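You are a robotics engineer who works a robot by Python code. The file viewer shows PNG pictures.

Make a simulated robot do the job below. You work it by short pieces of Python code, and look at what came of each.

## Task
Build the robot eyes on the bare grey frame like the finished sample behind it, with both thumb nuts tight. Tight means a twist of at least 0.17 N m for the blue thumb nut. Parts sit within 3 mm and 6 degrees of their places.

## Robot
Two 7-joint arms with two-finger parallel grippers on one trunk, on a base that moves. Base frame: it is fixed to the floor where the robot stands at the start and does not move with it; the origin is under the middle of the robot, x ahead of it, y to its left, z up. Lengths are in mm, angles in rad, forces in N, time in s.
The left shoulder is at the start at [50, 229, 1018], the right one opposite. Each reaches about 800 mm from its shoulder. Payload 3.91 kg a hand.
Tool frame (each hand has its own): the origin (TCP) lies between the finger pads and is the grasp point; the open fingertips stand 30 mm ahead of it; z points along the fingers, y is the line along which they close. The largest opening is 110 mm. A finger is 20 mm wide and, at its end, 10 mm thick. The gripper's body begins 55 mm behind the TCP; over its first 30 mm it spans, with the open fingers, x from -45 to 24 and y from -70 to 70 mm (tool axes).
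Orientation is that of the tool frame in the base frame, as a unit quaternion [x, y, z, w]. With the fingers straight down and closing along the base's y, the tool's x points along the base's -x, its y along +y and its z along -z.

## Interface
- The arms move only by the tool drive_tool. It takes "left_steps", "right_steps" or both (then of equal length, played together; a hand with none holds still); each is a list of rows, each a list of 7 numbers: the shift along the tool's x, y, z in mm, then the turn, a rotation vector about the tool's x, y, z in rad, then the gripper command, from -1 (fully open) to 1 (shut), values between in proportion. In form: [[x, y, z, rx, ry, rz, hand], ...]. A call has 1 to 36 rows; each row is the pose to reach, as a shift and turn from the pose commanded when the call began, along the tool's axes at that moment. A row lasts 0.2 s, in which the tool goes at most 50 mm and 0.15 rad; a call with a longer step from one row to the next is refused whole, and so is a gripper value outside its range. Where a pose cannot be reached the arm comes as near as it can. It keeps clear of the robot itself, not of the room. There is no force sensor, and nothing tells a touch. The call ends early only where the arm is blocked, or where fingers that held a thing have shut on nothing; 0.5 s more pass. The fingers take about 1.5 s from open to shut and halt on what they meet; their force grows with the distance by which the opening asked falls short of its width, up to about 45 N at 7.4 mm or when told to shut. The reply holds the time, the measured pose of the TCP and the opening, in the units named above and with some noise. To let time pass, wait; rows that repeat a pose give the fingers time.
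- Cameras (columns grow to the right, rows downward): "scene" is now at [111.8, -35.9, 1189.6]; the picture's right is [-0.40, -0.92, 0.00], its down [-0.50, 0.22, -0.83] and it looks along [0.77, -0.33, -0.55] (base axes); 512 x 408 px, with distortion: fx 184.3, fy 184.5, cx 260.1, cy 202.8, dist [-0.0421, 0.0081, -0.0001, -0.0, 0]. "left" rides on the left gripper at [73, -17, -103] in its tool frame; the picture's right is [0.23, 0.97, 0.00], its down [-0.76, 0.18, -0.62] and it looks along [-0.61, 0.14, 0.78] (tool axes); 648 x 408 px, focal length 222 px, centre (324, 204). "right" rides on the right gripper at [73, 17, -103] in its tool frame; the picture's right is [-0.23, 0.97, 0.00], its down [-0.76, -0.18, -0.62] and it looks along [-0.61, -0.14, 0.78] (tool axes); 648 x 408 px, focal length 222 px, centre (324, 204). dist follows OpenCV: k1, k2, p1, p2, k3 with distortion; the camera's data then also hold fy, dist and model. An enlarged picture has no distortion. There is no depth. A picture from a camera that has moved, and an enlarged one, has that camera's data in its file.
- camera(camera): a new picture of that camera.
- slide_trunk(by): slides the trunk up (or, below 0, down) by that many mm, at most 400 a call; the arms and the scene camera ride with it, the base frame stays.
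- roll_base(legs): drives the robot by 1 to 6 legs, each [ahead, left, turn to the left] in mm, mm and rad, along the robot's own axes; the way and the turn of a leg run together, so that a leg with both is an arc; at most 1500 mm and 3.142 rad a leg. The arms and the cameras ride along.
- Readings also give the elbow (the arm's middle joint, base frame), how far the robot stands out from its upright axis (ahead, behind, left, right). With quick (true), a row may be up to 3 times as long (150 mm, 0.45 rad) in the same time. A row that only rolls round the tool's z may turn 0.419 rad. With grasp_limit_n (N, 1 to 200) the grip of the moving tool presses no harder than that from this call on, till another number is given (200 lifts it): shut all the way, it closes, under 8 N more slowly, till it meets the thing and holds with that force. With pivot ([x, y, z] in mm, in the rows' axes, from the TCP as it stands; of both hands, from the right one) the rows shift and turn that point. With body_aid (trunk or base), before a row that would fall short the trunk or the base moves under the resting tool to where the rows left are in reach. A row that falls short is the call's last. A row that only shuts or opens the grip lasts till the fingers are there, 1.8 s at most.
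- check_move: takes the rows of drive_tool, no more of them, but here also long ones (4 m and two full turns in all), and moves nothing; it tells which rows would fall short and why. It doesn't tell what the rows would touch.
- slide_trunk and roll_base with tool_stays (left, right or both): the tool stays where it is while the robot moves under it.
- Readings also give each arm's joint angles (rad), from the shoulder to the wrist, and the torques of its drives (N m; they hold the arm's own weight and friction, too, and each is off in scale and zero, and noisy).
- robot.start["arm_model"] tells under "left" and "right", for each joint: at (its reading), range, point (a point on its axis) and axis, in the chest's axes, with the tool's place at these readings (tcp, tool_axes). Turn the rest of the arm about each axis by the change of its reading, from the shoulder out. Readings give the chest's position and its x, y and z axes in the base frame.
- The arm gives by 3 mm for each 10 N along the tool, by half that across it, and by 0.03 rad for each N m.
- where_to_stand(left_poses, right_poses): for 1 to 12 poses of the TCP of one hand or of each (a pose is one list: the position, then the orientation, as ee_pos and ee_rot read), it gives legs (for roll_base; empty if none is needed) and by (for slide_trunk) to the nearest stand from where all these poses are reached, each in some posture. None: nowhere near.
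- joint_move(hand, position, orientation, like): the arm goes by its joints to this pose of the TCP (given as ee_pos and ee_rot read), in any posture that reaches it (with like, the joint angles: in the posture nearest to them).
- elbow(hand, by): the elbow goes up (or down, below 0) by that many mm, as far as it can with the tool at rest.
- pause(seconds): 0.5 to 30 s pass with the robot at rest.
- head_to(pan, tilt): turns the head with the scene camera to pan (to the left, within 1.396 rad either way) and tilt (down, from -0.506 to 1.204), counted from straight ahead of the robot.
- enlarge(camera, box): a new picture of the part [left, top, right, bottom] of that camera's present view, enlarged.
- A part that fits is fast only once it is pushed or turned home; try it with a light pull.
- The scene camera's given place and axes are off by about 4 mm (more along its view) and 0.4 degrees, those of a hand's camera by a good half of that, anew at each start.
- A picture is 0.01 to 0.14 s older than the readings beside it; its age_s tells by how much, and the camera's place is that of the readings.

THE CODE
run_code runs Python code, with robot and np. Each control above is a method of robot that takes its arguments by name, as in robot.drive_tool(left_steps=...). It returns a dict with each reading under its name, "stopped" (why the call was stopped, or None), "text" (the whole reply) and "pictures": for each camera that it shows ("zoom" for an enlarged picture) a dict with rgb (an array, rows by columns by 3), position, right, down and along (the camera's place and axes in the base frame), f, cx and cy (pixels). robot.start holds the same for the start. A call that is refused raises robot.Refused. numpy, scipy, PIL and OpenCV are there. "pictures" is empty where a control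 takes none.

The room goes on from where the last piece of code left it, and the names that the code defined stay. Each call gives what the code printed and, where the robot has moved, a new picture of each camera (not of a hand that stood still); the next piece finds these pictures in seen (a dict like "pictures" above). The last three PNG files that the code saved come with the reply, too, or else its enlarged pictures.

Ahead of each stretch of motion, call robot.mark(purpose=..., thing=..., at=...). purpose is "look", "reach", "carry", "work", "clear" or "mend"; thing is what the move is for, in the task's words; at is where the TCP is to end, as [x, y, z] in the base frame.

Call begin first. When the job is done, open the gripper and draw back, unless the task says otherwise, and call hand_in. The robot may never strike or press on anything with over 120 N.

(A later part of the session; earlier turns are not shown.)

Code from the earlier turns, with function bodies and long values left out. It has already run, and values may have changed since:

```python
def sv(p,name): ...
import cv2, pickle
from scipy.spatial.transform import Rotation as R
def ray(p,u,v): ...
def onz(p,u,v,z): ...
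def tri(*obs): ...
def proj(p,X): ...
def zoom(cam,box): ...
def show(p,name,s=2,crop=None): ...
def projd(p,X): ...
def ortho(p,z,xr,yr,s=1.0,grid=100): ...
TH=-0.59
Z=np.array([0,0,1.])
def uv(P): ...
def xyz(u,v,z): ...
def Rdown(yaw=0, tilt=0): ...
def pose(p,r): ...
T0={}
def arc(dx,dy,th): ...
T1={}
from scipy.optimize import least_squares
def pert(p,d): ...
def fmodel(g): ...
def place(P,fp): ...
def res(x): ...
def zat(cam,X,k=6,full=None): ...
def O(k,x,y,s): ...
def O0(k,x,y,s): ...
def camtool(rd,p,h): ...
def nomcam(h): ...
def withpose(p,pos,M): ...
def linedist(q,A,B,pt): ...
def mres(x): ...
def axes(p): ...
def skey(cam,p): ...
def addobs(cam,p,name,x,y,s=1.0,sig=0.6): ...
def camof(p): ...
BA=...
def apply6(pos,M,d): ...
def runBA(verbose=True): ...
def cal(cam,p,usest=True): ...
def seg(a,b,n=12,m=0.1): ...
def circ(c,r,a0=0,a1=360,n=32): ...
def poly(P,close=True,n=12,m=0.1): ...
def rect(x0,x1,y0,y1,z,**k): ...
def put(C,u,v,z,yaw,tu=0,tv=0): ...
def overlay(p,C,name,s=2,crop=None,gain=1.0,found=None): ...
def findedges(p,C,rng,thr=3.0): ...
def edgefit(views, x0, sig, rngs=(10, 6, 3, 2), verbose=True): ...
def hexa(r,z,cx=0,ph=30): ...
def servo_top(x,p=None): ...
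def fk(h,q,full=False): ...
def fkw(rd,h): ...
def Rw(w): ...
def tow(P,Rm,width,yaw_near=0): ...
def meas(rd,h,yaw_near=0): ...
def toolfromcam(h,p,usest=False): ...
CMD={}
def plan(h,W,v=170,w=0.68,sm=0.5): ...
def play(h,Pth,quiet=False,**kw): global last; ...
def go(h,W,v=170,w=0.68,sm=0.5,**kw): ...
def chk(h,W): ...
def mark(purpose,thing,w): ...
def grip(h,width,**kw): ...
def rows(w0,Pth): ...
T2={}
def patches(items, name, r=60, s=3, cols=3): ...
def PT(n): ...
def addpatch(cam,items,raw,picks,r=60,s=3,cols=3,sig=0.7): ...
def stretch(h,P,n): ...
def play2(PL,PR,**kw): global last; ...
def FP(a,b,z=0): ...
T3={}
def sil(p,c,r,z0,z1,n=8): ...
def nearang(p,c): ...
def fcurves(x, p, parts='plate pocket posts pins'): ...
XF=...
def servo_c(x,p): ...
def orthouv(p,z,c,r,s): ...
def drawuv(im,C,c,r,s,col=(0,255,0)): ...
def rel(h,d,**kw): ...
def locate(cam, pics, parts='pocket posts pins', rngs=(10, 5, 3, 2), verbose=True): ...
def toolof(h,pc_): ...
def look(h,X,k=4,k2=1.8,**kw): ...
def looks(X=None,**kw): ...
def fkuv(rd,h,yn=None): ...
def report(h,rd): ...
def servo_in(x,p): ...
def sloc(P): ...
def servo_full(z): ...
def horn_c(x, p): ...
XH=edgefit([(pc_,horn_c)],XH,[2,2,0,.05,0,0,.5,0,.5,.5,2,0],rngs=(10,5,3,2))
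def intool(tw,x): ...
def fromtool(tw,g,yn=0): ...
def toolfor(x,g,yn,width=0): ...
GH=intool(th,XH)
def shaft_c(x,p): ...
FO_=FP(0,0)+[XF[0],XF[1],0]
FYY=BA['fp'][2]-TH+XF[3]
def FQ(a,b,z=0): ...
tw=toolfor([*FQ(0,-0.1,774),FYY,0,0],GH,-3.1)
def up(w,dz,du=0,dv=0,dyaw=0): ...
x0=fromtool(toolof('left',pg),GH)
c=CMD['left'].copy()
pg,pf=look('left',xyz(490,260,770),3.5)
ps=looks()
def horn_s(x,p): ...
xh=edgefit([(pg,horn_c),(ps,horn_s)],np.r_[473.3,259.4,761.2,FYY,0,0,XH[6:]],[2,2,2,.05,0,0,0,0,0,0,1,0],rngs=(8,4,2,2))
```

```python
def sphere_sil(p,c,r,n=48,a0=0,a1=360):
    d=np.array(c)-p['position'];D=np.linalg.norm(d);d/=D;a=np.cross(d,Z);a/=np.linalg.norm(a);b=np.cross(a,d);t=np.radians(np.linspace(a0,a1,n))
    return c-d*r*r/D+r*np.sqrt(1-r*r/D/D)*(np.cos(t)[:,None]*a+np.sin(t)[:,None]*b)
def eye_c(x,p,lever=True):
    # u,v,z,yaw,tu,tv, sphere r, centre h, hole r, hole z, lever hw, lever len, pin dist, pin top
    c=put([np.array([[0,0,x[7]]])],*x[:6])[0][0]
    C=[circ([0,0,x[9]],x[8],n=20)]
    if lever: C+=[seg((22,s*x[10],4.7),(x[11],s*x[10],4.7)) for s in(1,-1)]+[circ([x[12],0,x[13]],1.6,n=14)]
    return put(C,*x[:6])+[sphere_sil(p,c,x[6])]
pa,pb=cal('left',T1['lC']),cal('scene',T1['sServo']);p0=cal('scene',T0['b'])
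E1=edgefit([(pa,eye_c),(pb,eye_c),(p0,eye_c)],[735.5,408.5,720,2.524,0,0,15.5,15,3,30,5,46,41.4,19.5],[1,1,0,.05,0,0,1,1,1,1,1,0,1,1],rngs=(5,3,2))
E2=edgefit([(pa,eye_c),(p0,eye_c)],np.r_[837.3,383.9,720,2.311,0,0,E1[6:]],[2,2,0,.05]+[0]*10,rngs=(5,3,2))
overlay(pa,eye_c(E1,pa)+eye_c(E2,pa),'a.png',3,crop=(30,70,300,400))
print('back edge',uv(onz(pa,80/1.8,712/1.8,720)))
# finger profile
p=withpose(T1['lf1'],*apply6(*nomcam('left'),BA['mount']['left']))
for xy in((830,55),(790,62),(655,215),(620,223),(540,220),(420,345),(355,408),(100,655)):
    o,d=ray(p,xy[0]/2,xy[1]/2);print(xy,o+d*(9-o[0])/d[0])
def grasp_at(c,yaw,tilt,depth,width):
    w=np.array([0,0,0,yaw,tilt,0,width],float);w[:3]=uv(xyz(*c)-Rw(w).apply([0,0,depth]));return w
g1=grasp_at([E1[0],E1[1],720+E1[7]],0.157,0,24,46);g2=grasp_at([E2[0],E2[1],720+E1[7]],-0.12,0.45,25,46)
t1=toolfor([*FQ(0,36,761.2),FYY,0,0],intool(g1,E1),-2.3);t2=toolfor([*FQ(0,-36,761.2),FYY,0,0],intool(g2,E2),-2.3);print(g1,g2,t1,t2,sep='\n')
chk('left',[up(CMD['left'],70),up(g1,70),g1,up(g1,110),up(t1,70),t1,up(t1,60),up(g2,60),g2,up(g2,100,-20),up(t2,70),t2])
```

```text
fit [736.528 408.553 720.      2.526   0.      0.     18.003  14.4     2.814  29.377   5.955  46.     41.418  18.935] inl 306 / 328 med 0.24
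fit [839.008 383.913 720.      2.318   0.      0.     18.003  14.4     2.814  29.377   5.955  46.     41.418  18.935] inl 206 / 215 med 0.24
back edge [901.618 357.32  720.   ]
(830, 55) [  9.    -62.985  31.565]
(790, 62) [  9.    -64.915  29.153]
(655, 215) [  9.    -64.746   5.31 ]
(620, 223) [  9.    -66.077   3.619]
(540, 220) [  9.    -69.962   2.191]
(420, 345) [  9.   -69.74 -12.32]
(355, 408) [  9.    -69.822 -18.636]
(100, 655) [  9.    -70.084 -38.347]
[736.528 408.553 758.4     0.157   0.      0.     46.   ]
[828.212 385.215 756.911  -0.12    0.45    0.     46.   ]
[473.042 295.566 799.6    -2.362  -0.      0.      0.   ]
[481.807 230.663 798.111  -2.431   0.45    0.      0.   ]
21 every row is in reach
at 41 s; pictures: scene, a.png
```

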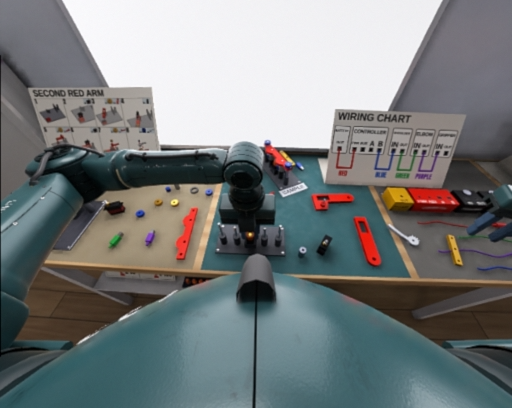

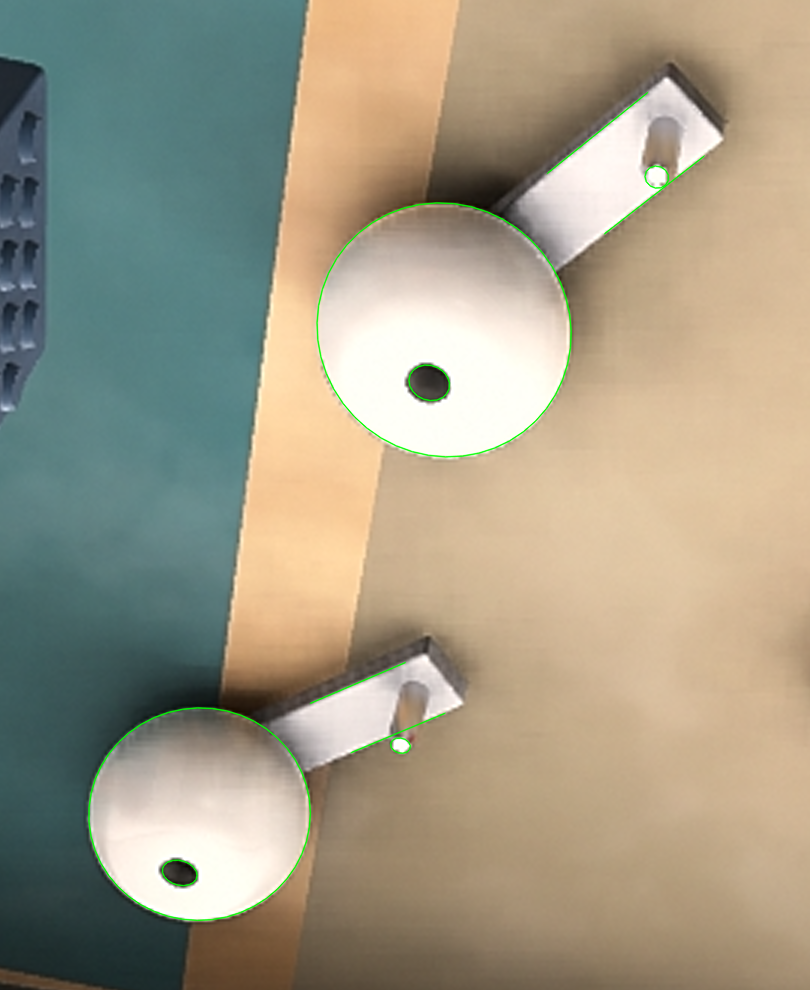

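```python
c=CMD['left'].copy()
def wd(w,width): w=np.array(w,float);w[6]=width;return w
mark('clear','orange horn',up(c,70))
rd=go('left',[wd(up(c,4.5,0.3),27),wd(up(c,5.5,0.3),27)],v=[10,3],sm=0.2)
assert rd['left_grip_width']>24
c=CMD['left'].copy();g1[6]=52
mark('reach','nearer eye',g1)
rd=go('left',[up(c,55),wd(up(c,72,25,10,0.25),30),up(g1,85,-15,-8,-0.15),up(g1,33)],v=[130,200,200,90],w=0.73)
full=robot.camera(camera='left')['pictures']['left'];pe=cal('left',zat('left',xyz(725,415,735),3.5,full))
E1=edgefit([(pe,eye_c)],E1,[2,2,0,.05,0,0,0,0,.5,1,0,0,0,0],rngs=(10,5,3,2))
overlay(pe,eye_c(E1,pe),'a.png',1.5);te=toolof('left',pe);print(te)
ps=looks();show(ps,'b.png',1.5)
```

```text
left t 42.8 cmd [471.886 258.655 793.739  -3.112   0.002   0.001  27.   ] 
  ee-cmd [-0.298  0.778  0.361 -0.004  0.004  0.002] fk-cmd [ 0.077 -0.186  3.126 -0.002  0.002  0.003] width 27.1
  q [1.395, 0.37, -1.504, 2.004, 1.426, -1.637, -1.546] tau [8.66, -0.85, 5.0, -1.15, -0.02, 0.05, -0.25] elbow [453. 561. 967.] chest [227.8, 109.5, 1019.0] stopped None
left t 49.2 cmd [736.528 408.553 791.4     0.157   0.      0.     52.   ] 
  ee-cmd [-0.784 -0.293  0.3    0.004 -0.     0.   ] fk-cmd [-0.81  -0.565 -0.143  0.003  0.    -0.001] width 51.2
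  q [1.447, 0.284, -1.419, 0.845, 1.405, -1.578, 0.656] tau [13.6, 0.25, 3.72, -0.7, 0.02, 0.0, -0.04] elbow [461. 536. 982.] chest [227.6, 109.5, 1016.6] stopped None
fit [736.173 408.163 720.      2.527   0.      0.     18.003  14.4     3.166  29.108   5.955  46.     41.418  18.935] inl 89 / 110 med 0.26
[735.776 408.819 790.491   0.158  -0.002   0.001   0.   ]
fit [-0.154 -0.12   0.105  0.     0.     0.   ] inl 219 / 256 med 0.25
at 49 s; pictures: scene, left, a.png, b.png
```

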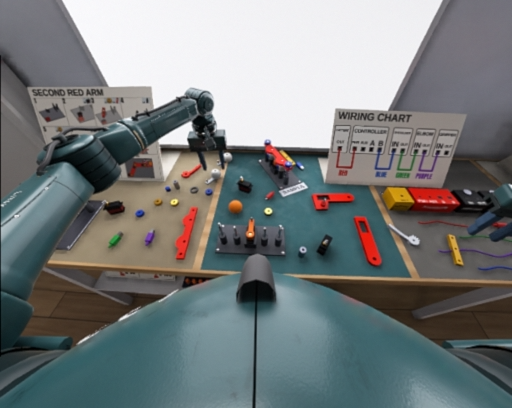

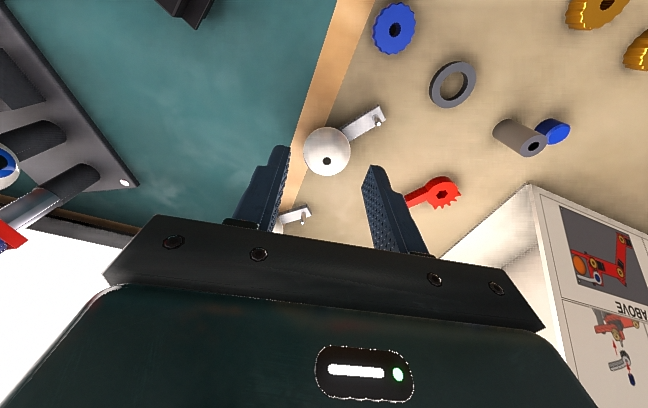

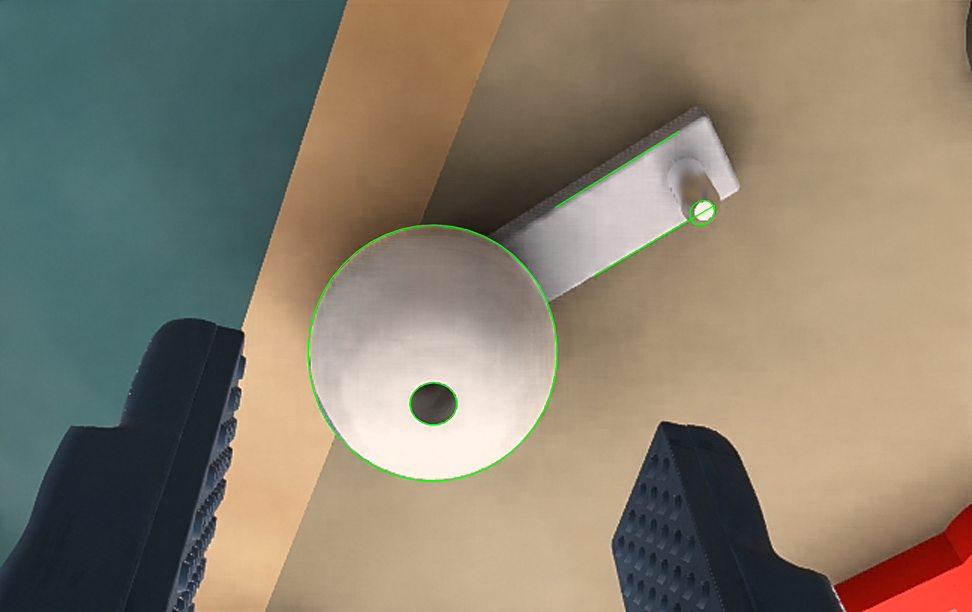

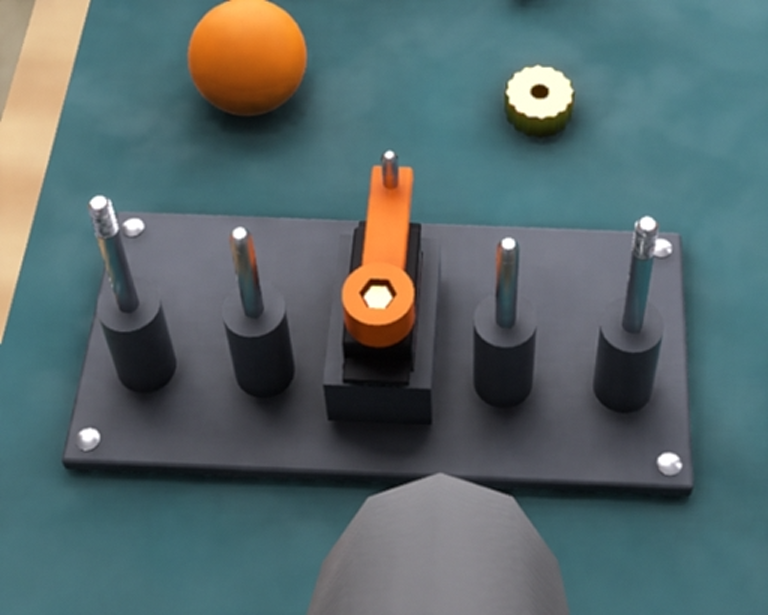

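```python
T4={'sp':zat('left',PT('spacer'),5,full),'n1':zat('left',PT('nut1'),6,full)}
c=CMD['left'].copy()
rd=go('left',[up(c,-33,0,-0.6)],v=55,sm=0.4)
rd=grip('left',0,grasp_limit_n=30)
full=robot.camera(camera='left')['pictures']['left'];pe=cal('left',zat('left',xyz(725,415,735),3.5,full))
def eye_g(x,p):
    c=put([np.array([[0,0,x[7]]])],*x[:6])[0][0]
    C=[circ([0,0,x[9]],x[8],n=24)]+[seg((25,s*x[10],4.7),(x[11],s*x[10],4.7),8) for s in(1,-1)]+[circ([x[12],0,x[13]],1.6,n=16)]
    return put(C,*x[:6])+[sphere_sil(p,c,x[6],16,45,135),sphere_sil(p,c,x[6],16,225,315)]
E1g=edgefit([(pe,eye_g)],E1,[2,2,0,.05,0.05,0.05,0,0,0,0,0,0,0,0],rngs=(12,6,3,2))
overlay(pe,eye_g(E1g,pe),'a.png',1.5);te=toolof('left',pe);print(te);GE=intool(te,E1g);print(GE[0])
```

```text
left t 50.8 cmd [736.528 407.953 758.4     0.157   0.      0.     52.   ] 
  ee-cmd [ 1.211  1.642  1.     0.004  0.002 -0.002] fk-cmd [ 0.83   0.494  1.35   0.003  0.002 -0.002] width 51.2
  q [1.396, 0.267, -1.422, 0.806, 1.379, -1.525, 0.635] tau [13.67, -0.71, 4.15, -0.47, 0.06, 0.03, -0.09] elbow [461. 526. 964.] chest [227.6, 109.4, 1016.6] stopped None
left t 52.0 cmd [736.528 407.953 758.4     0.157   0.      0.      0.   ] 
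  ee-cmd [ 1.128  1.587  0.9    0.004  0.002 -0.002] fk-cmd [ 0.573  0.479  0.781  0.003  0.001 -0.002] width 34.3
  q [1.395, 0.267, -1.422, 0.806, 1.379, -1.525, 0.635] tau [13.79, -0.78, 3.67, -0.88, 0.04, -0.05, -0.1] elbow [461. 526. 964.] chest [227.6, 109.4, 1016.6] stopped None
fit [735.988 409.483 720.      2.527  -0.005  -0.004  18.003  14.4     3.166  29.108   5.955  46.     41.418  18.935] inl 66 / 91 med 0.21
[736.961 409.953 758.433   0.158  -0.001  -0.001   0.   ]
[ 1.005 -0.286 38.434]
at 52 s; pictures: scene, left, a.png
```

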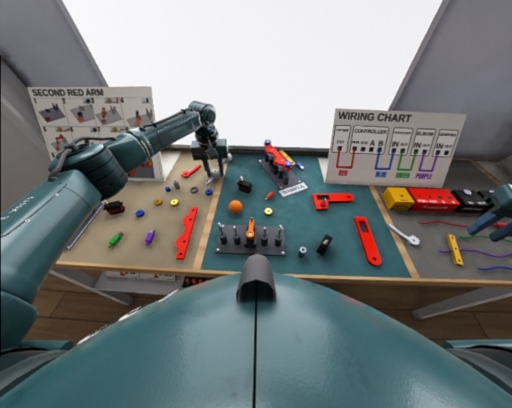

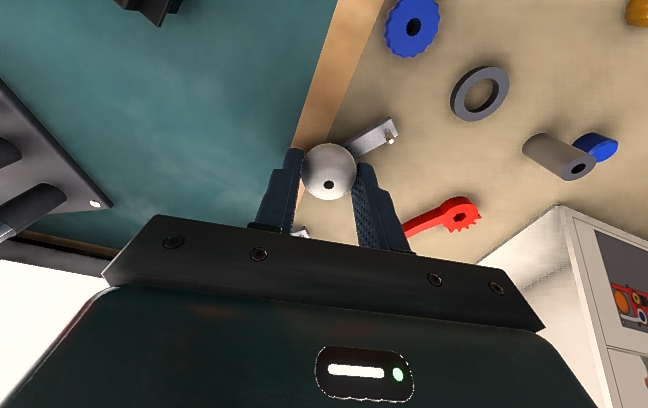

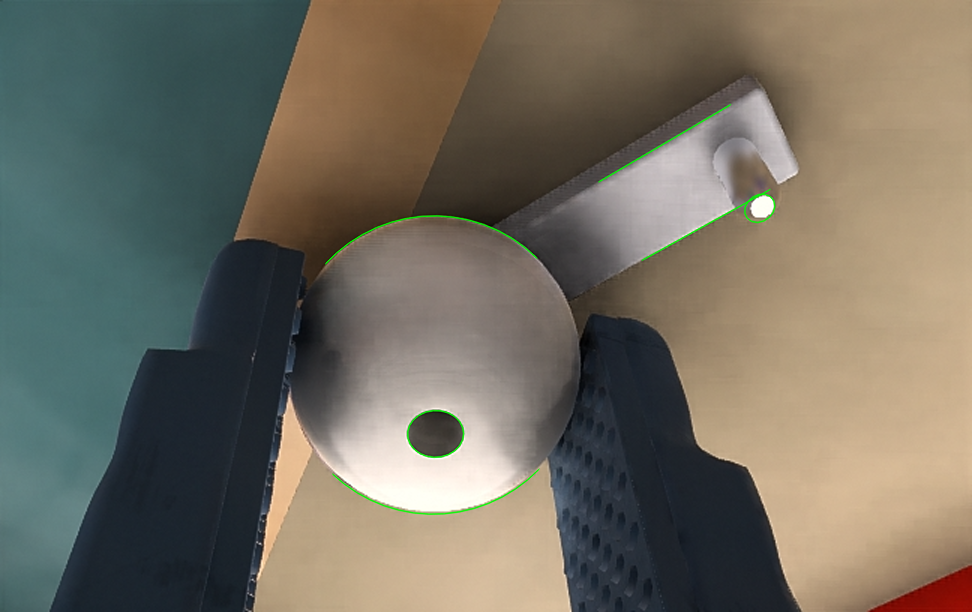

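```python
def eye_g(x,p):
    c=put([np.array([[0,0,x[7]]])],*x[:6])[0][0]
    C=[circ([0,0,x[9]],x[8],n=24)]+[seg((25,s*x[10],4.7),(x[11],s*x[10],4.7),6) for s in(1,-1)]+[circ([x[12],0,x[13]],1.22,n=20)]
    return put(C,*x[:6])+[sphere_sil(p,c,x[6],16,45,135),sphere_sil(p,c,x[6],16,225,315)]
E1g[4:6]=0
E1g=edgefit([(pe,eye_g)],E1g,[2,2,0,.05,0,0,.3,0,.3,1,.3,0,1,0],rngs=(6,3,2));GE=intool(te,E1g);print(GE[0]);pe1=pe
tw=toolfor([*FQ(0,36,804),FYY,0,0],GE,-2.3);tw[:3]-=[0.8,0.3,0.5];print(tw)
c=CMD['left'].copy()
mark('carry','nearer eye',up(tw,-43))
rd=go('left',[up(c,40),up(c,108,-45,-18,-0.45),up(tw,26,6,2,0.08),up(tw,12),tw],v=[110,200,220,80,30],w=0.72)
pg,pf=look('left',xyz(485,296,815),3.5);ps=looks(xyz(478,270,790))
x0=fromtool(toolof('left',pg),GE);print('pred',x0,'target',FQ(0,36))
def eye_s(x,p):
    c=put([np.array([[0,0,x[7]]])],*x[:6])[0][0];return [sphere_sil(p,c,x[6],40,180,360)]
xe=edgefit([(pg,eye_g)],np.r_[x0,E1g[6:]],[1,1,0.3,.05,.03,.03]+[0]*8,rngs=(6,4,2,2))
overlay(pg,eye_g(xe,pg),'a.png',1.5);overlay(ps,eye_s(xe,ps),'b.png',2)
```

```text
fit [735.735 409.569 720.      2.528   0.      0.     17.828  14.4     3.168  29.308   5.92   46.     41.591  18.935] inl 94 / 95 med 0.01
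[ 1.242 -0.161 38.434]
[471.469 294.24  841.933  -2.362  -0.001  -0.001   0.   ]
left t 57.5 cmd [471.469 294.24  841.933  -2.362  -0.001  -0.001   0.   ] 
  ee-cmd [-0.672  0.526  0.767 -0.003  0.002 -0.006] fk-cmd [-1.685  0.859 -0.118 -0.001  0.002 -0.004] width 34.3
  q [1.464, 0.478, -1.403, 2.082, 1.55, -1.723, -0.824] tau [8.49, -0.86, 4.65, -1.2, -0.04, -0.06, -0.21] elbow [442. 590. 989.] chest [228.1, 110.2, 1014.6] stopped None
fit [ 0.757  0.132 -1.414  0.    -0.004  0.016] inl 173 / 276 med 0.69
tool [469.833 295.773 843.209  -2.38   -0.001   0.001   0.   ] vs cmd [-1.635  1.533  1.276 -0.017 -0.001  0.002]
fit [-0.084 -0.084 -0.146 -0.     0.     0.   ] inl 221 / 259 med 0.26
pred [470.693 296.752 804.777  -0.01   -0.001  -0.002] target [473.042 295.566   0.   ]
fit [470.731 296.794 804.848  -0.01   -0.001  -0.002  17.828  14.4     3.168  29.308   5.92   46.     41.591  18.935] inl 91 / 94 med 0.21
at 57 s; pictures: scene, left, a.png, b.png
```

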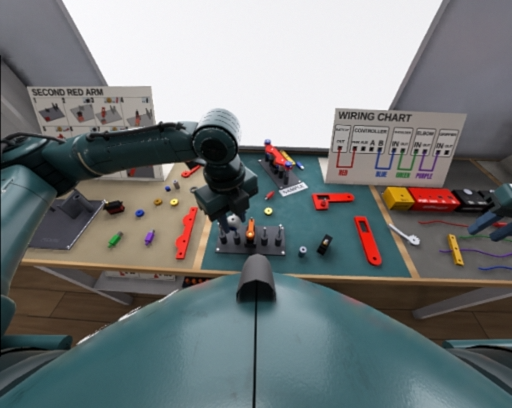

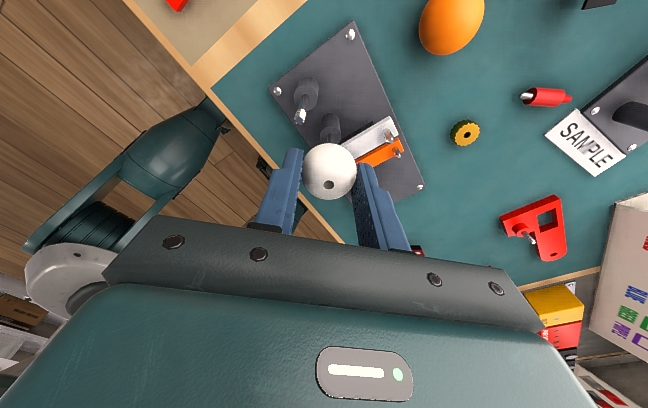

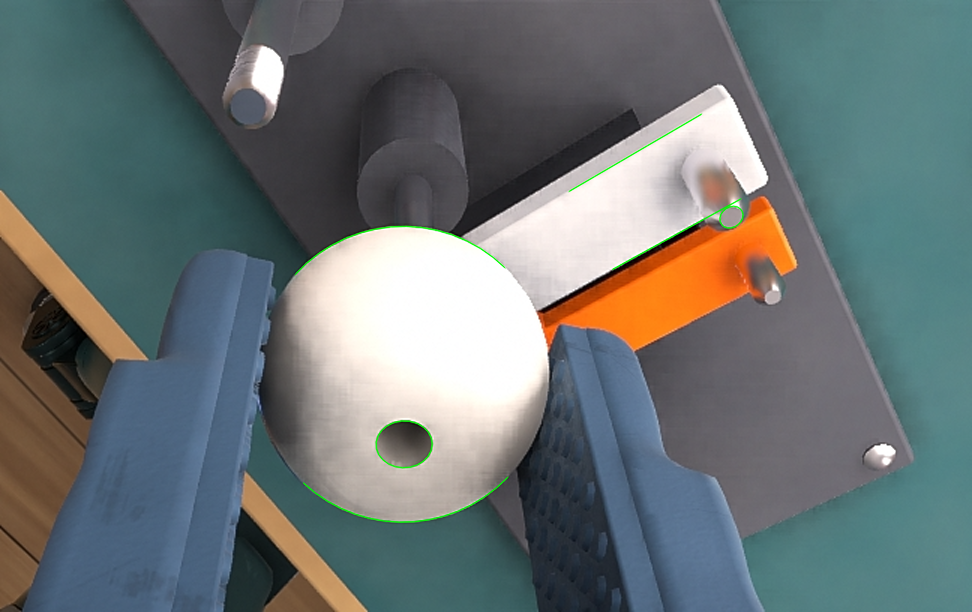

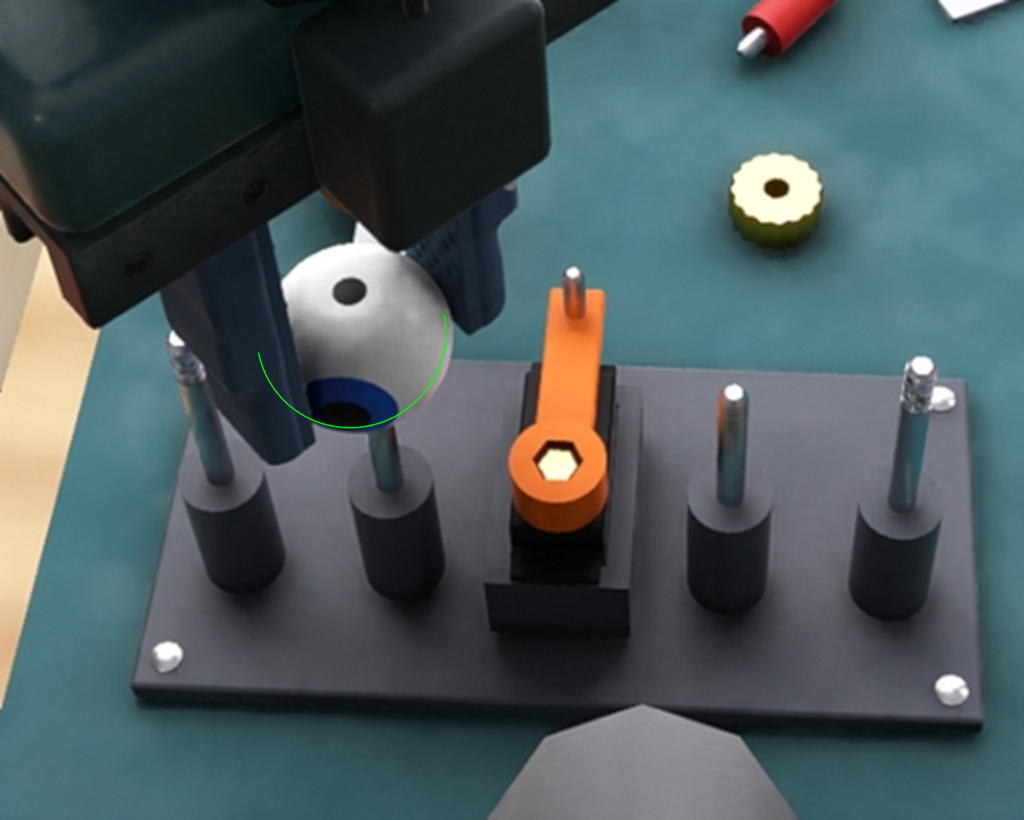

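```python
def edgefit(views,x0,sig,rngs=(10,6,3,2),verbose=True):
    x0=np.array(x0,float);sig=np.array(sig,float);fr=sig>0;x=x0.copy()
    for rng in rngs:
        E=[]
        for p,fn in views:
            F,N,ok=findedges(p,fn(x,p),rng)
            if p.get('_mask') is not None:
                H,W=p['_mask'].shape;ok=ok&(p['_mask'][np.clip(F[:,1].astype(int),0,H-1),np.clip(F[:,0].astype(int),0,W-1)]==0)
            E.append((F,N,ok))
        k=max(0.6,rng/4)
        def raw(y):
            xx=x.copy();xx[fr]=y
            return np.concatenate([(((proj(p,np.concatenate(fn(xx,p)))-F)*N).sum(1))[ok] for (p,fn),(F,N,ok) in zip(views,E)])
        def f(y):
            r_=raw(y);return np.r_[np.sign(r_)*np.sqrt(np.log1p((r_/k)**2))*0.8,(y-x0[fr])/sig[fr]]
        s=least_squares(f,x[fr],x_scale=sig[fr]);x[fr]=s.x
    r_=raw(s.x)
    if verbose: print('fit',x,'inl',int((np.abs(r_)<1).sum()),'/',len(r_),'med',round(float(np.median(np.abs(r_))),2))
    return x
def boxpts(x0,x1,y0,y1,z0,z1): return np.array([[a,b,c] for a in(x0,x1) for b in(y0,y1) for c in(z0,z1)],float)
def handboxes(tw,width,own=False):
    B=[]
    for s in(1,-1): B+=[boxpts(-10,10,s*width/2,s*(width/2+10.5),0,30),boxpts(-10,10,s*width/2,s*(width/2+15.5),-55,4)]
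    B+=[boxpts(-24,24,-64,64,-80 if own else -130,-55)]+([] if own else [boxpts(-45,0,-20,20,-110,-55),boxpts(50,100,-45,45,-140,-75)])
    return [Rw(tw).apply(b)+xyz(*tw[:3]) for b in B]
def ball(c,r): 
    g=np.random.RandomState(0).randn(200,3);return xyz(*c)+r*g/np.linalg.norm(g,axis=1)[:,None]
def cylpts(c,r,z0,z1): return np.vstack([circ(xyz(c[0],c[1],z),r,n=16) for z in(z0,z1)])
def mkmask(p,solids,dil=5):
    m=np.zeros(p['rgb'].shape[:2],np.uint8)
    for S in solids:
        S=S[((S-p['position'])@p['along'])>5]
        if len(S)>2: cv2.fillConvexPoly(m,cv2.convexHull(np.clip(proj(p,S),-2e4,2e4).astype(np.int32)),1)
    return cv2.dilate(m,np.ones((2*dil+1,2*dil+1),np.uint8))
def plate_c(x,p):
    cl=R.from_euler('z',-FYY).apply(uv(p['position'])-FO_);C=[]
    zz=lambda out: x[4] if out else 724.85
    C+=[seg((x[0],-88,zz(cl[0]<x[0])),(x[0],88,zz(cl[0]<x[0])),30,0.02),seg((x[1],-88,zz(cl[0]>x[1])),(x[1],88,zz(cl[0]>x[1])),30,0.02)]
    C+=[seg((-28,x[2],zz(cl[1]<x[2])),(52,x[2],zz(cl[1]<x[2])),20,0.02),seg((-28,x[3],zz(cl[1]>x[3])),(52,x[3],zz(cl[1]>x[3])),20,0.02)]
    return put(C,FO_[0],FO_[1],0,FYY)
def tips_c(x,p): return [circ(xyz(*FQ(0,b,x[0])),x[1],n=16) for b in(-72,72)]+[circ(xyz(*FQ(0,b,x[2])),x[3],n=16) for b in(-36,36)]
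vw=[cal('left',T3['f']),cal('scene',T3['s']),cal('scene',T1['sF']),cal('right',T1['rF']),cal('left',T2['scr'])]
XP=edgefit([(p,plate_c) for p in vw],[-30,54,-90,90,720.3],[1,1,1,1,.5],rngs=(4,3,2))
XT=edgefit([(p,tips_c) for p in vw[:4]+[cal('left',T3['g'])]],[812.1,2,800.2,1.6],[.3,.3,.3,.3],rngs=(2,2,1))
PLACED=[put([boxpts(-17,37,-10,10,747,761)],*FO_,FYY)[0],cylpts(FQ(0,0),10,761,773),put([boxpts(0,48,-6,6,761,766)],*FO_,FYY)[0]]
def allc(p,parts): return fcurves(XF,p,parts)+plate_c(XP,p)+tips_c(XT,p)
def locate(cam,pics,solids=(),parts='posts pins',rngs=(10,5,3,2),verbose=True):
    base=[cal(cam,p,False) for p in pics];pos,M=base[0]['position'],axes(base[0])
    for p in base: p['_mask']=mkmask(p,list(solids)+PLACED)
    def fn(x,p):
        p2,M2=apply6(pos,M,x);return [(c-p2)@M2@M.T+pos for c in allc(p,parts)]
    x=edgefit([(p,fn) for p in base],np.zeros(6),[.8,.8,.8,.0012,.0012,.0012],rngs=rngs,verbose=verbose)
    out=[withpose(p,*apply6(pos,M,x)) for p in base]
    for p in out: p['_mask0']=p.pop('_mask')
    return out
def look(h,X,k=4,k2=1.8,held=(),**kw):
    full=robot.camera(camera=h)['pictures'][h];tw=toolof(h,cal(h,full,False));hb=handboxes(tw,last[h+'_grip_width'],True)
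    a,b=locate(h,[zat(h,X,k,full),zat(h,xyz(485,260,745),k2,full)],hb+list(held),**kw)
    t=toolof(h,a);print('tool',t,'vs cmd',(t-CMD[h])[:6])
    for p in(a,b): p['_mask']=mkmask(p,handboxes(t,last[h+'_grip_width'],True),3)
    return a,b
def looks(X=None,held=(),**kw):
    hb=sum([handboxes(meas(last,h),last[h+'_grip_width']) for h in('left','right')],[])
    p=locate('scene',[zat('scene',xyz(478,260,775) if X is None else X)],hb+list(held),rngs=(5,3,2),**kw)[0]
    p['_mask']=mkmask(p,[b for i,b in enumerate(hb) if i%7<6],1);return p
def eye_sol(x): return [ball([x[0],x[1],x[2]+14.5],19),put([boxpts(0,48,-6,6,0,5)],*x[:4])[0],put([boxpts(38,45,-3,3,5,19)],*x[:4])[0]]
hs=eye_sol([472,296,804,FYY])
pg,pf=look('left',xyz(485,296,815),3.5,held=hs);ps=looks(xyz(478,270,790),held=hs)
x0=fromtool(toolof('left',pg),GE);print('pred',x0,'target',FQ(0,36))
def eye_s(x,p):
    c=put([np.array([[0,0,x[7]]])],*x[:6])[0][0];return [sphere_sil(p,c,x[6],48)]+put([circ([0,0,x[9]],x[8],n=20)],*x[:6])
xe=edgefit([(pg,eye_g),(ps,eye_s)],np.r_[x0,E1g[6:]],[1,1,1,.05,.02,.02]+[0]*8,rngs=(4,2,2))
overlay(pf,eye_g(xe,pf)+allc(pf,'posts pins'),'a.png',2);overlay(ps,eye_s(xe,ps)+allc(ps,'posts pins'),'b.png',2)
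```

```text
fit [-30.73   55.468 -91.094  91.156 722.57 ] inl 341 / 387 med 0.32
fit [812.184   2.015 800.237   1.697] inl 262 / 264 med 0.25
fit [ 0.815 -0.38  -0.151  0.001  0.001  0.002] inl 246 / 261 med 0.25
tool [470.142 295.206 841.856  -2.366  -0.001  -0.004   0.   ] vs cmd [-1.326  0.965 -0.078 -0.004 -0.    -0.003]
fit [ 0.008 -0.403 -0.041 -0.001 -0.     0.001] inl 291 / 312 med 0.25
pred [470.837 296.315 803.423   0.004   0.002   0.002] target [473.042 295.566   0.   ]
fit [470.913 296.223 803.299   0.007   0.002  -0.002  17.828  14.4     3.168  29.308   5.92   46.     41.591  18.935] inl 109 / 124 med 0.25
at 57 s; pictures: a.png, b.png
```

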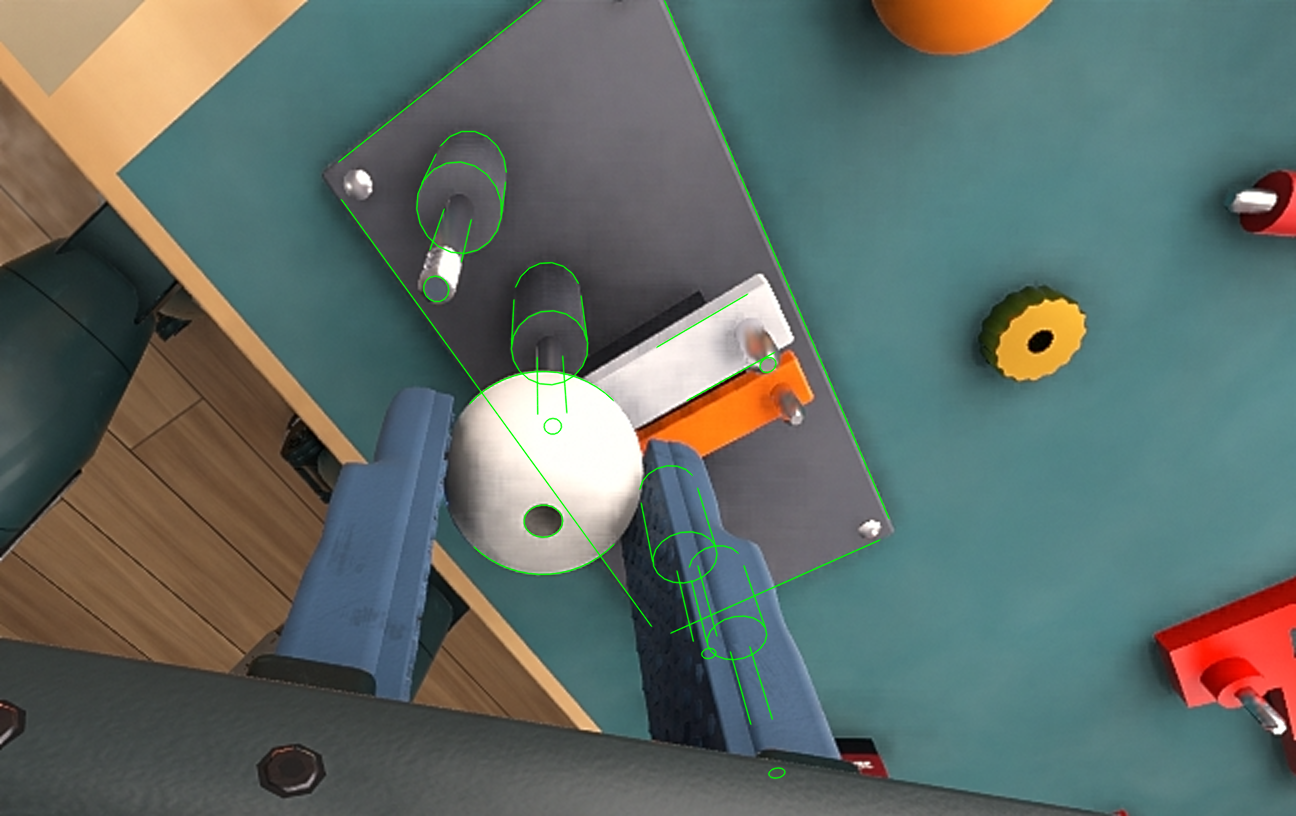

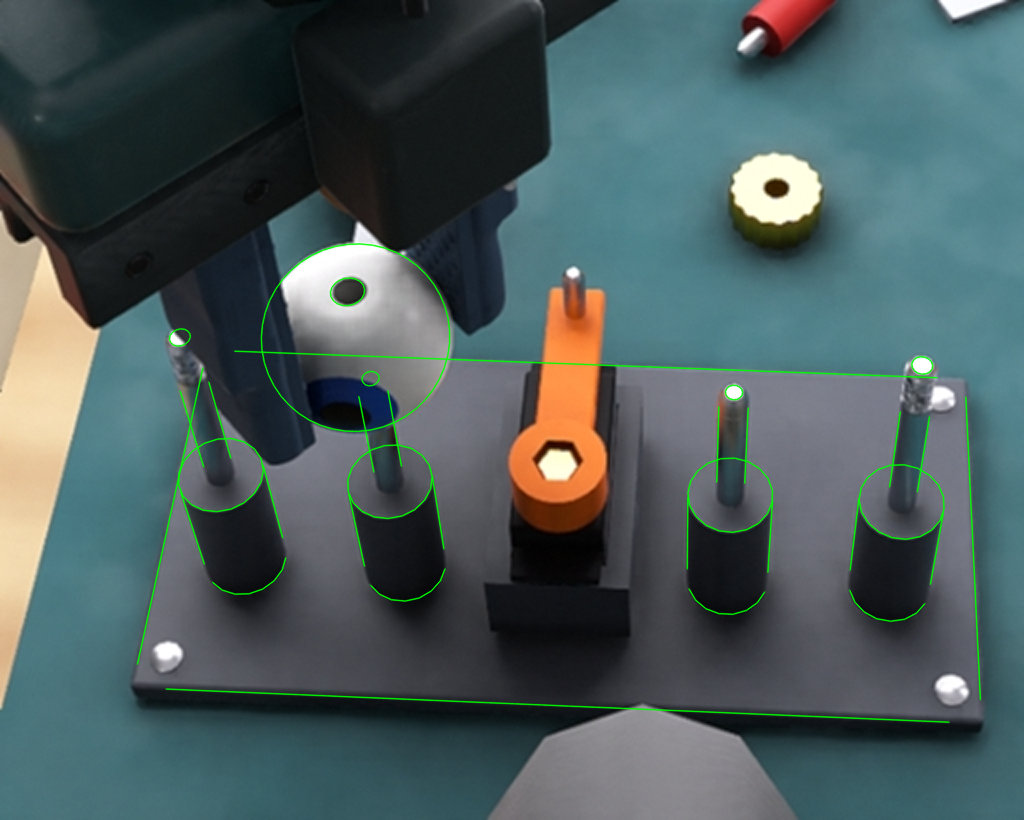

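```python
c=CMD['left'].copy()
rd=go('left',[up(c,-1.5,1.3,-0.5),up(c,-7.5,1.3,-0.5)],v=9,sm=0.2)
hs=eye_sol([473,295.6,796,FYY])
pg,pf=look('left',xyz(485,296,808),3.5,held=hs);ps=looks(xyz(478,270,790),held=hs)
x0=fromtool(toolof('left',pg),GE);print('pred',x0,'target',FQ(0,36))
xe=edgefit([(pg,eye_g),(ps,eye_s)],np.r_[x0,E1g[6:]],[1,1,1,.05,.02,.02]+[0]*8,rngs=(6,4,2,2))
overlay(pg,eye_g(xe,pg),'a.png',1.3)
def pin_c(x,p): return [circ(xyz(*x[:3]),1.22,n=20)]
for p in(pg,pf,ps): p['_mask']=None
XHP=edgefit([(pg,pin_c),(ps,pin_c)],FQ(41.3,0,780.1),[1,1,0.3],rngs=(5,3,2));print(FQ(41.5,0))
```

```text
left t 58.9 cmd [472.769 293.74  834.433  -2.362  -0.001  -0.001   0.   ] 
  ee-cmd [ 0.025  0.919 -0.533  0.001  0.001  0.003] fk-cmd [-0.72   0.656 -0.814  0.001 -0.003  0.003] width 34.3
  q [1.45, 0.478, -1.417, 2.08, 1.52, -1.709, -0.827] tau [8.6, -2.03, 5.0, -1.64, -0.05, 0.56, -0.1] elbow [441. 590. 983.] chest [228.1, 110.4, 1014.6] stopped None
fit [ 1.425 -0.393  0.413 -0.    -0.     0.003] inl 243 / 258 med 0.25
tool [472.342 294.656 833.791  -2.365  -0.004   0.003   0.   ] vs cmd [-0.427  0.916 -0.643 -0.003 -0.003  0.004]
fit [-0.055 -0.38   0.01  -0.001 -0.     0.001] inl 285 / 302 med 0.25
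pred [473.305 295.668 795.361   0.005  -0.     -0.005] target [473.042 295.566   0.   ]
fit [473.321 295.61  795.185   0.007   0.002  -0.008  17.828  14.4     3.168  29.308   5.92   46.     41.591  18.935] inl 102 / 117 med 0.27
fit [514.615 259.538 780.788] inl 36 / 40 med 0.39
[514.803 259.869   0.   ]
at 59 s; pictures: scene, left, a.png
```

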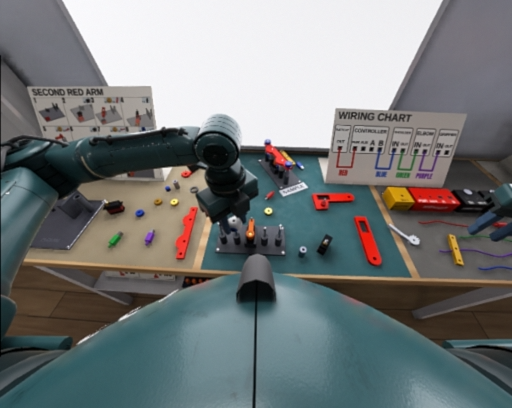

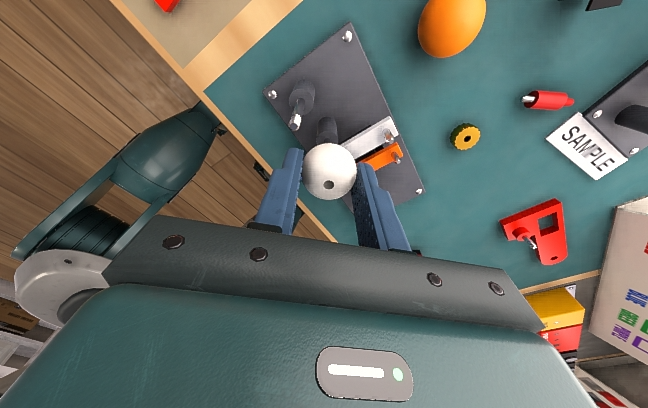

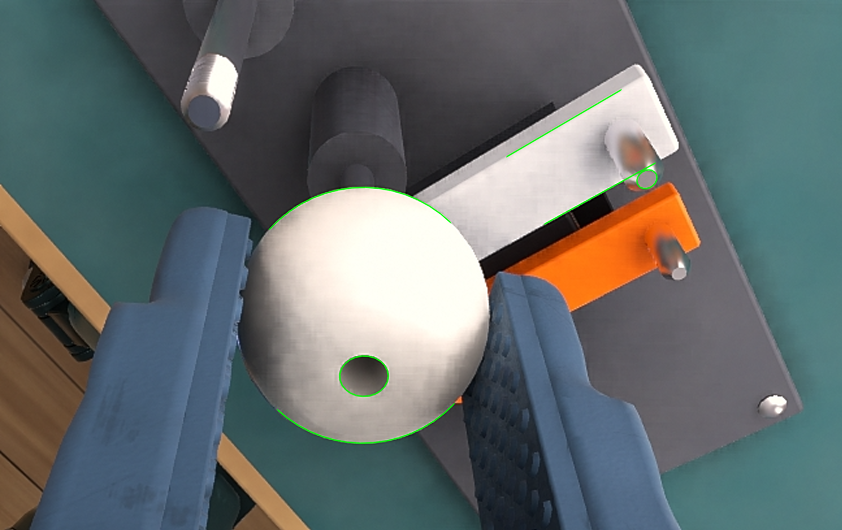

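```python
c=CMD['left'].copy()
rd=go('left',[up(c,-35.5,-0.3,0,-0.002)],v=30,sm=0.4)
hs=eye_sol([473,295.6,761.2,FYY])
pg,pf=look('left',xyz(485,296,773),3.5,held=hs);ps=looks(xyz(478,270,780),held=hs)
x0=fromtool(toolof('left',pg),GE);print('pred',x0,'target',FQ(0,36))
xe=edgefit([(pg,eye_g),(ps,eye_s)],np.r_[x0,E1g[6:]],[1,1,1,.05,.02,.02]+[0]*8,rngs=(6,4,2,2))
overlay(pg,eye_g(xe,pg),'a.png',1.3);show(ps,'b.png',1.5)
```

```text
left t 60.7 cmd [472.469 293.74  798.933  -2.364  -0.001  -0.001   0.   ] 
  ee-cmd [ 0.353  0.697  2.667  0.001 -0.002 -0.003] fk-cmd [-0.48   0.893  1.258  0.001 -0.001 -0.003] width 34.3
  q [1.391, 0.482, -1.471, 2.072, 1.44, -1.665, -0.843] tau [8.18, -1.05, 4.44, -2.01, -0.36, 0.9, -0.25] elbow [439. 592. 966.] chest [228.0, 110.5, 1014.6] stopped None
fit [ 0.792 -1.283  0.139  0.001 -0.001  0.002] inl 195 / 202 med 0.25
tool [472.545 294.665 800.485  -2.365  -0.004  -0.002   0.   ] vs cmd [ 0.077  0.925  1.552 -0.001 -0.003 -0.002]
fit [ 0.175 -0.339 -0.364 -0.001 -0.     0.001] inl 233 / 244 med 0.25
pred [473.353 295.812 762.056   0.004   0.003  -0.001] target [473.042 295.566   0.   ]
fit [473.35  295.729 761.962   0.006   0.     -0.002  17.828  14.4     3.168  29.308   5.92   46.     41.591  18.935] inl 87 / 115 med 0.28
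at 61 s; pictures: scene, left, a.png, b.png
```

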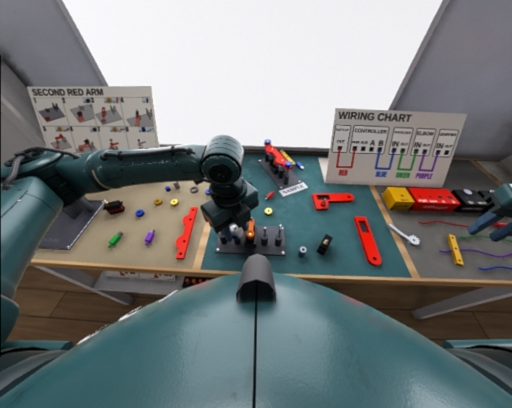

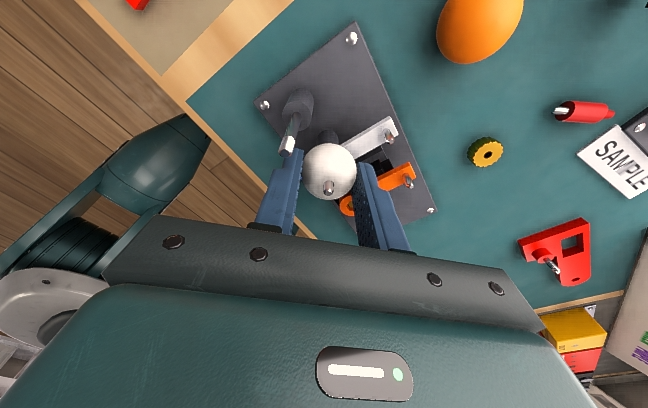

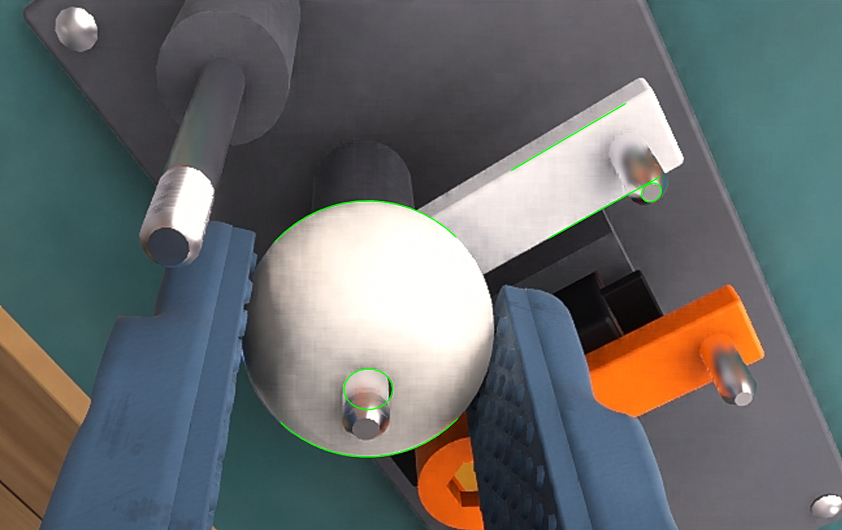

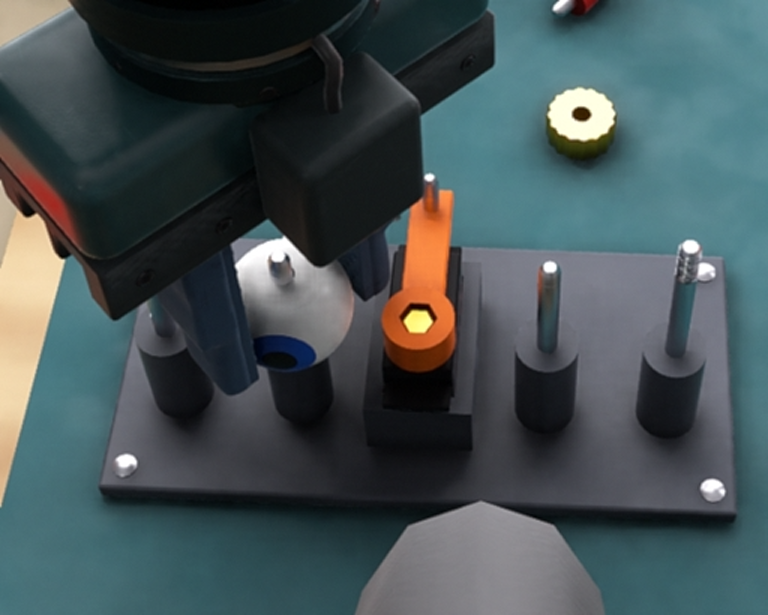

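```python
c=CMD['left'].copy()
mark('clear','nearer eye',up(c,70))
rd=go('left',[wd(up(c,0.8,0.1,0.4),46),wd(up(c,1.2,0.1,0.4),46)],v=[10,2],sm=0.2)
assert rd['left_grip_width']>42
PLACED+=eye_sol([*FQ(0,36,761.3),FYY])
c=CMD['left'].copy();g2=grasp_at([E2[0]-0.4,E2[1],734.4],-0.12,0.45,24.5,52)
def back(w,d): w=np.array(w,float);w[:3]=uv(xyz(*w[:3])-Rw(w).apply([0,0,d]));return w
mark('reach','far eye',g2)
w2=back(g2,85);w2[3]-=0.12
rd=go('left',[up(c,55),up(c,72,25,8,0.2),w2,back(g2,34)],v=[130,200,200,90],w=0.73)
full=robot.camera(camera='left')['pictures']['left'];pe=cal('left',zat('left',xyz(830,392,735),3.5,full))
E2=edgefit([(pe,eye_g)],np.r_[E2[:6],E1g[6:]],[2,2,1,.05,0,0,0,0,0,0,0,0,0,0],rngs=(12,6,3,2))
overlay(pe,eye_g(E2,pe),'a.png',1.5);te=toolof('left',pe);print(te,intool(te,E2+np.r_[0,0,14.4,np.zeros(11)])[0])
ps=looks();show(ps,'b.png',1.5)
for b in(0,36): edgefit([(ps,pin_c)],FQ(41.5,b,780.6),[1.5,1.5,0],rngs=(3,2,1));print(FQ(41.5,b))
```

```text
left t 62.6 cmd [472.569 294.14  800.133  -2.364  -0.001  -0.001  46.   ] 
  ee-cmd [-1.214 -1.287  0.867  0.003 -0.003 -0.001] fk-cmd [ 0.583 -0.167 -0.144  0.003 -0.004 -0.001] width 45.4
  q [1.391, 0.48, -1.471, 2.07, 1.436, -1.665, -0.841] tau [8.55, -0.07, 4.57, -0.71, 0.02, -0.05, -0.05] elbow [439. 590. 964.] chest [228.1, 110.2, 1014.5] stopped None
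left t 67.7 cmd [813.346 386.959 787.076  -0.12    0.45    0.     52.   ] 
  ee-cmd [-0.593 -0.429  0.024 -0.004 -0.    -0.005] fk-cmd [-0.069  0.657 -1.315 -0.001 -0.002 -0.004] width 51.7
  q [1.368, 0.264, -1.342, 0.855, 1.131, -1.159, 0.428] tau [13.89, -0.4, 3.74, -0.63, -0.13, 0.56, -0.15] elbow [461. 528. 963.] chest [228.3, 110.1, 1018.6] stopped None
fit [838.61  384.19  720.319   2.315   0.      0.     17.828  14.4     3.168  29.308   5.92   46.     41.591  18.935] inl 85 / 87 med 0.23
[813.129 387.537 786.306  -0.125   0.447  -0.003   0.   ] [-0.876  0.006 57.628]
fit [ 0.108 -0.221  0.334 -0.    -0.     0.001] inl 296 / 314 med 0.25
fit [515.114 259.536 780.6  ] inl 20 / 20 med 0.03
[514.803 259.869   0.   ]
fit [515.709 295.977 780.6  ] inl 20 / 20 med 0.25
[514.541 295.868   0.   ]
at 68 s; pictures: scene, left, a.png, b.png
```

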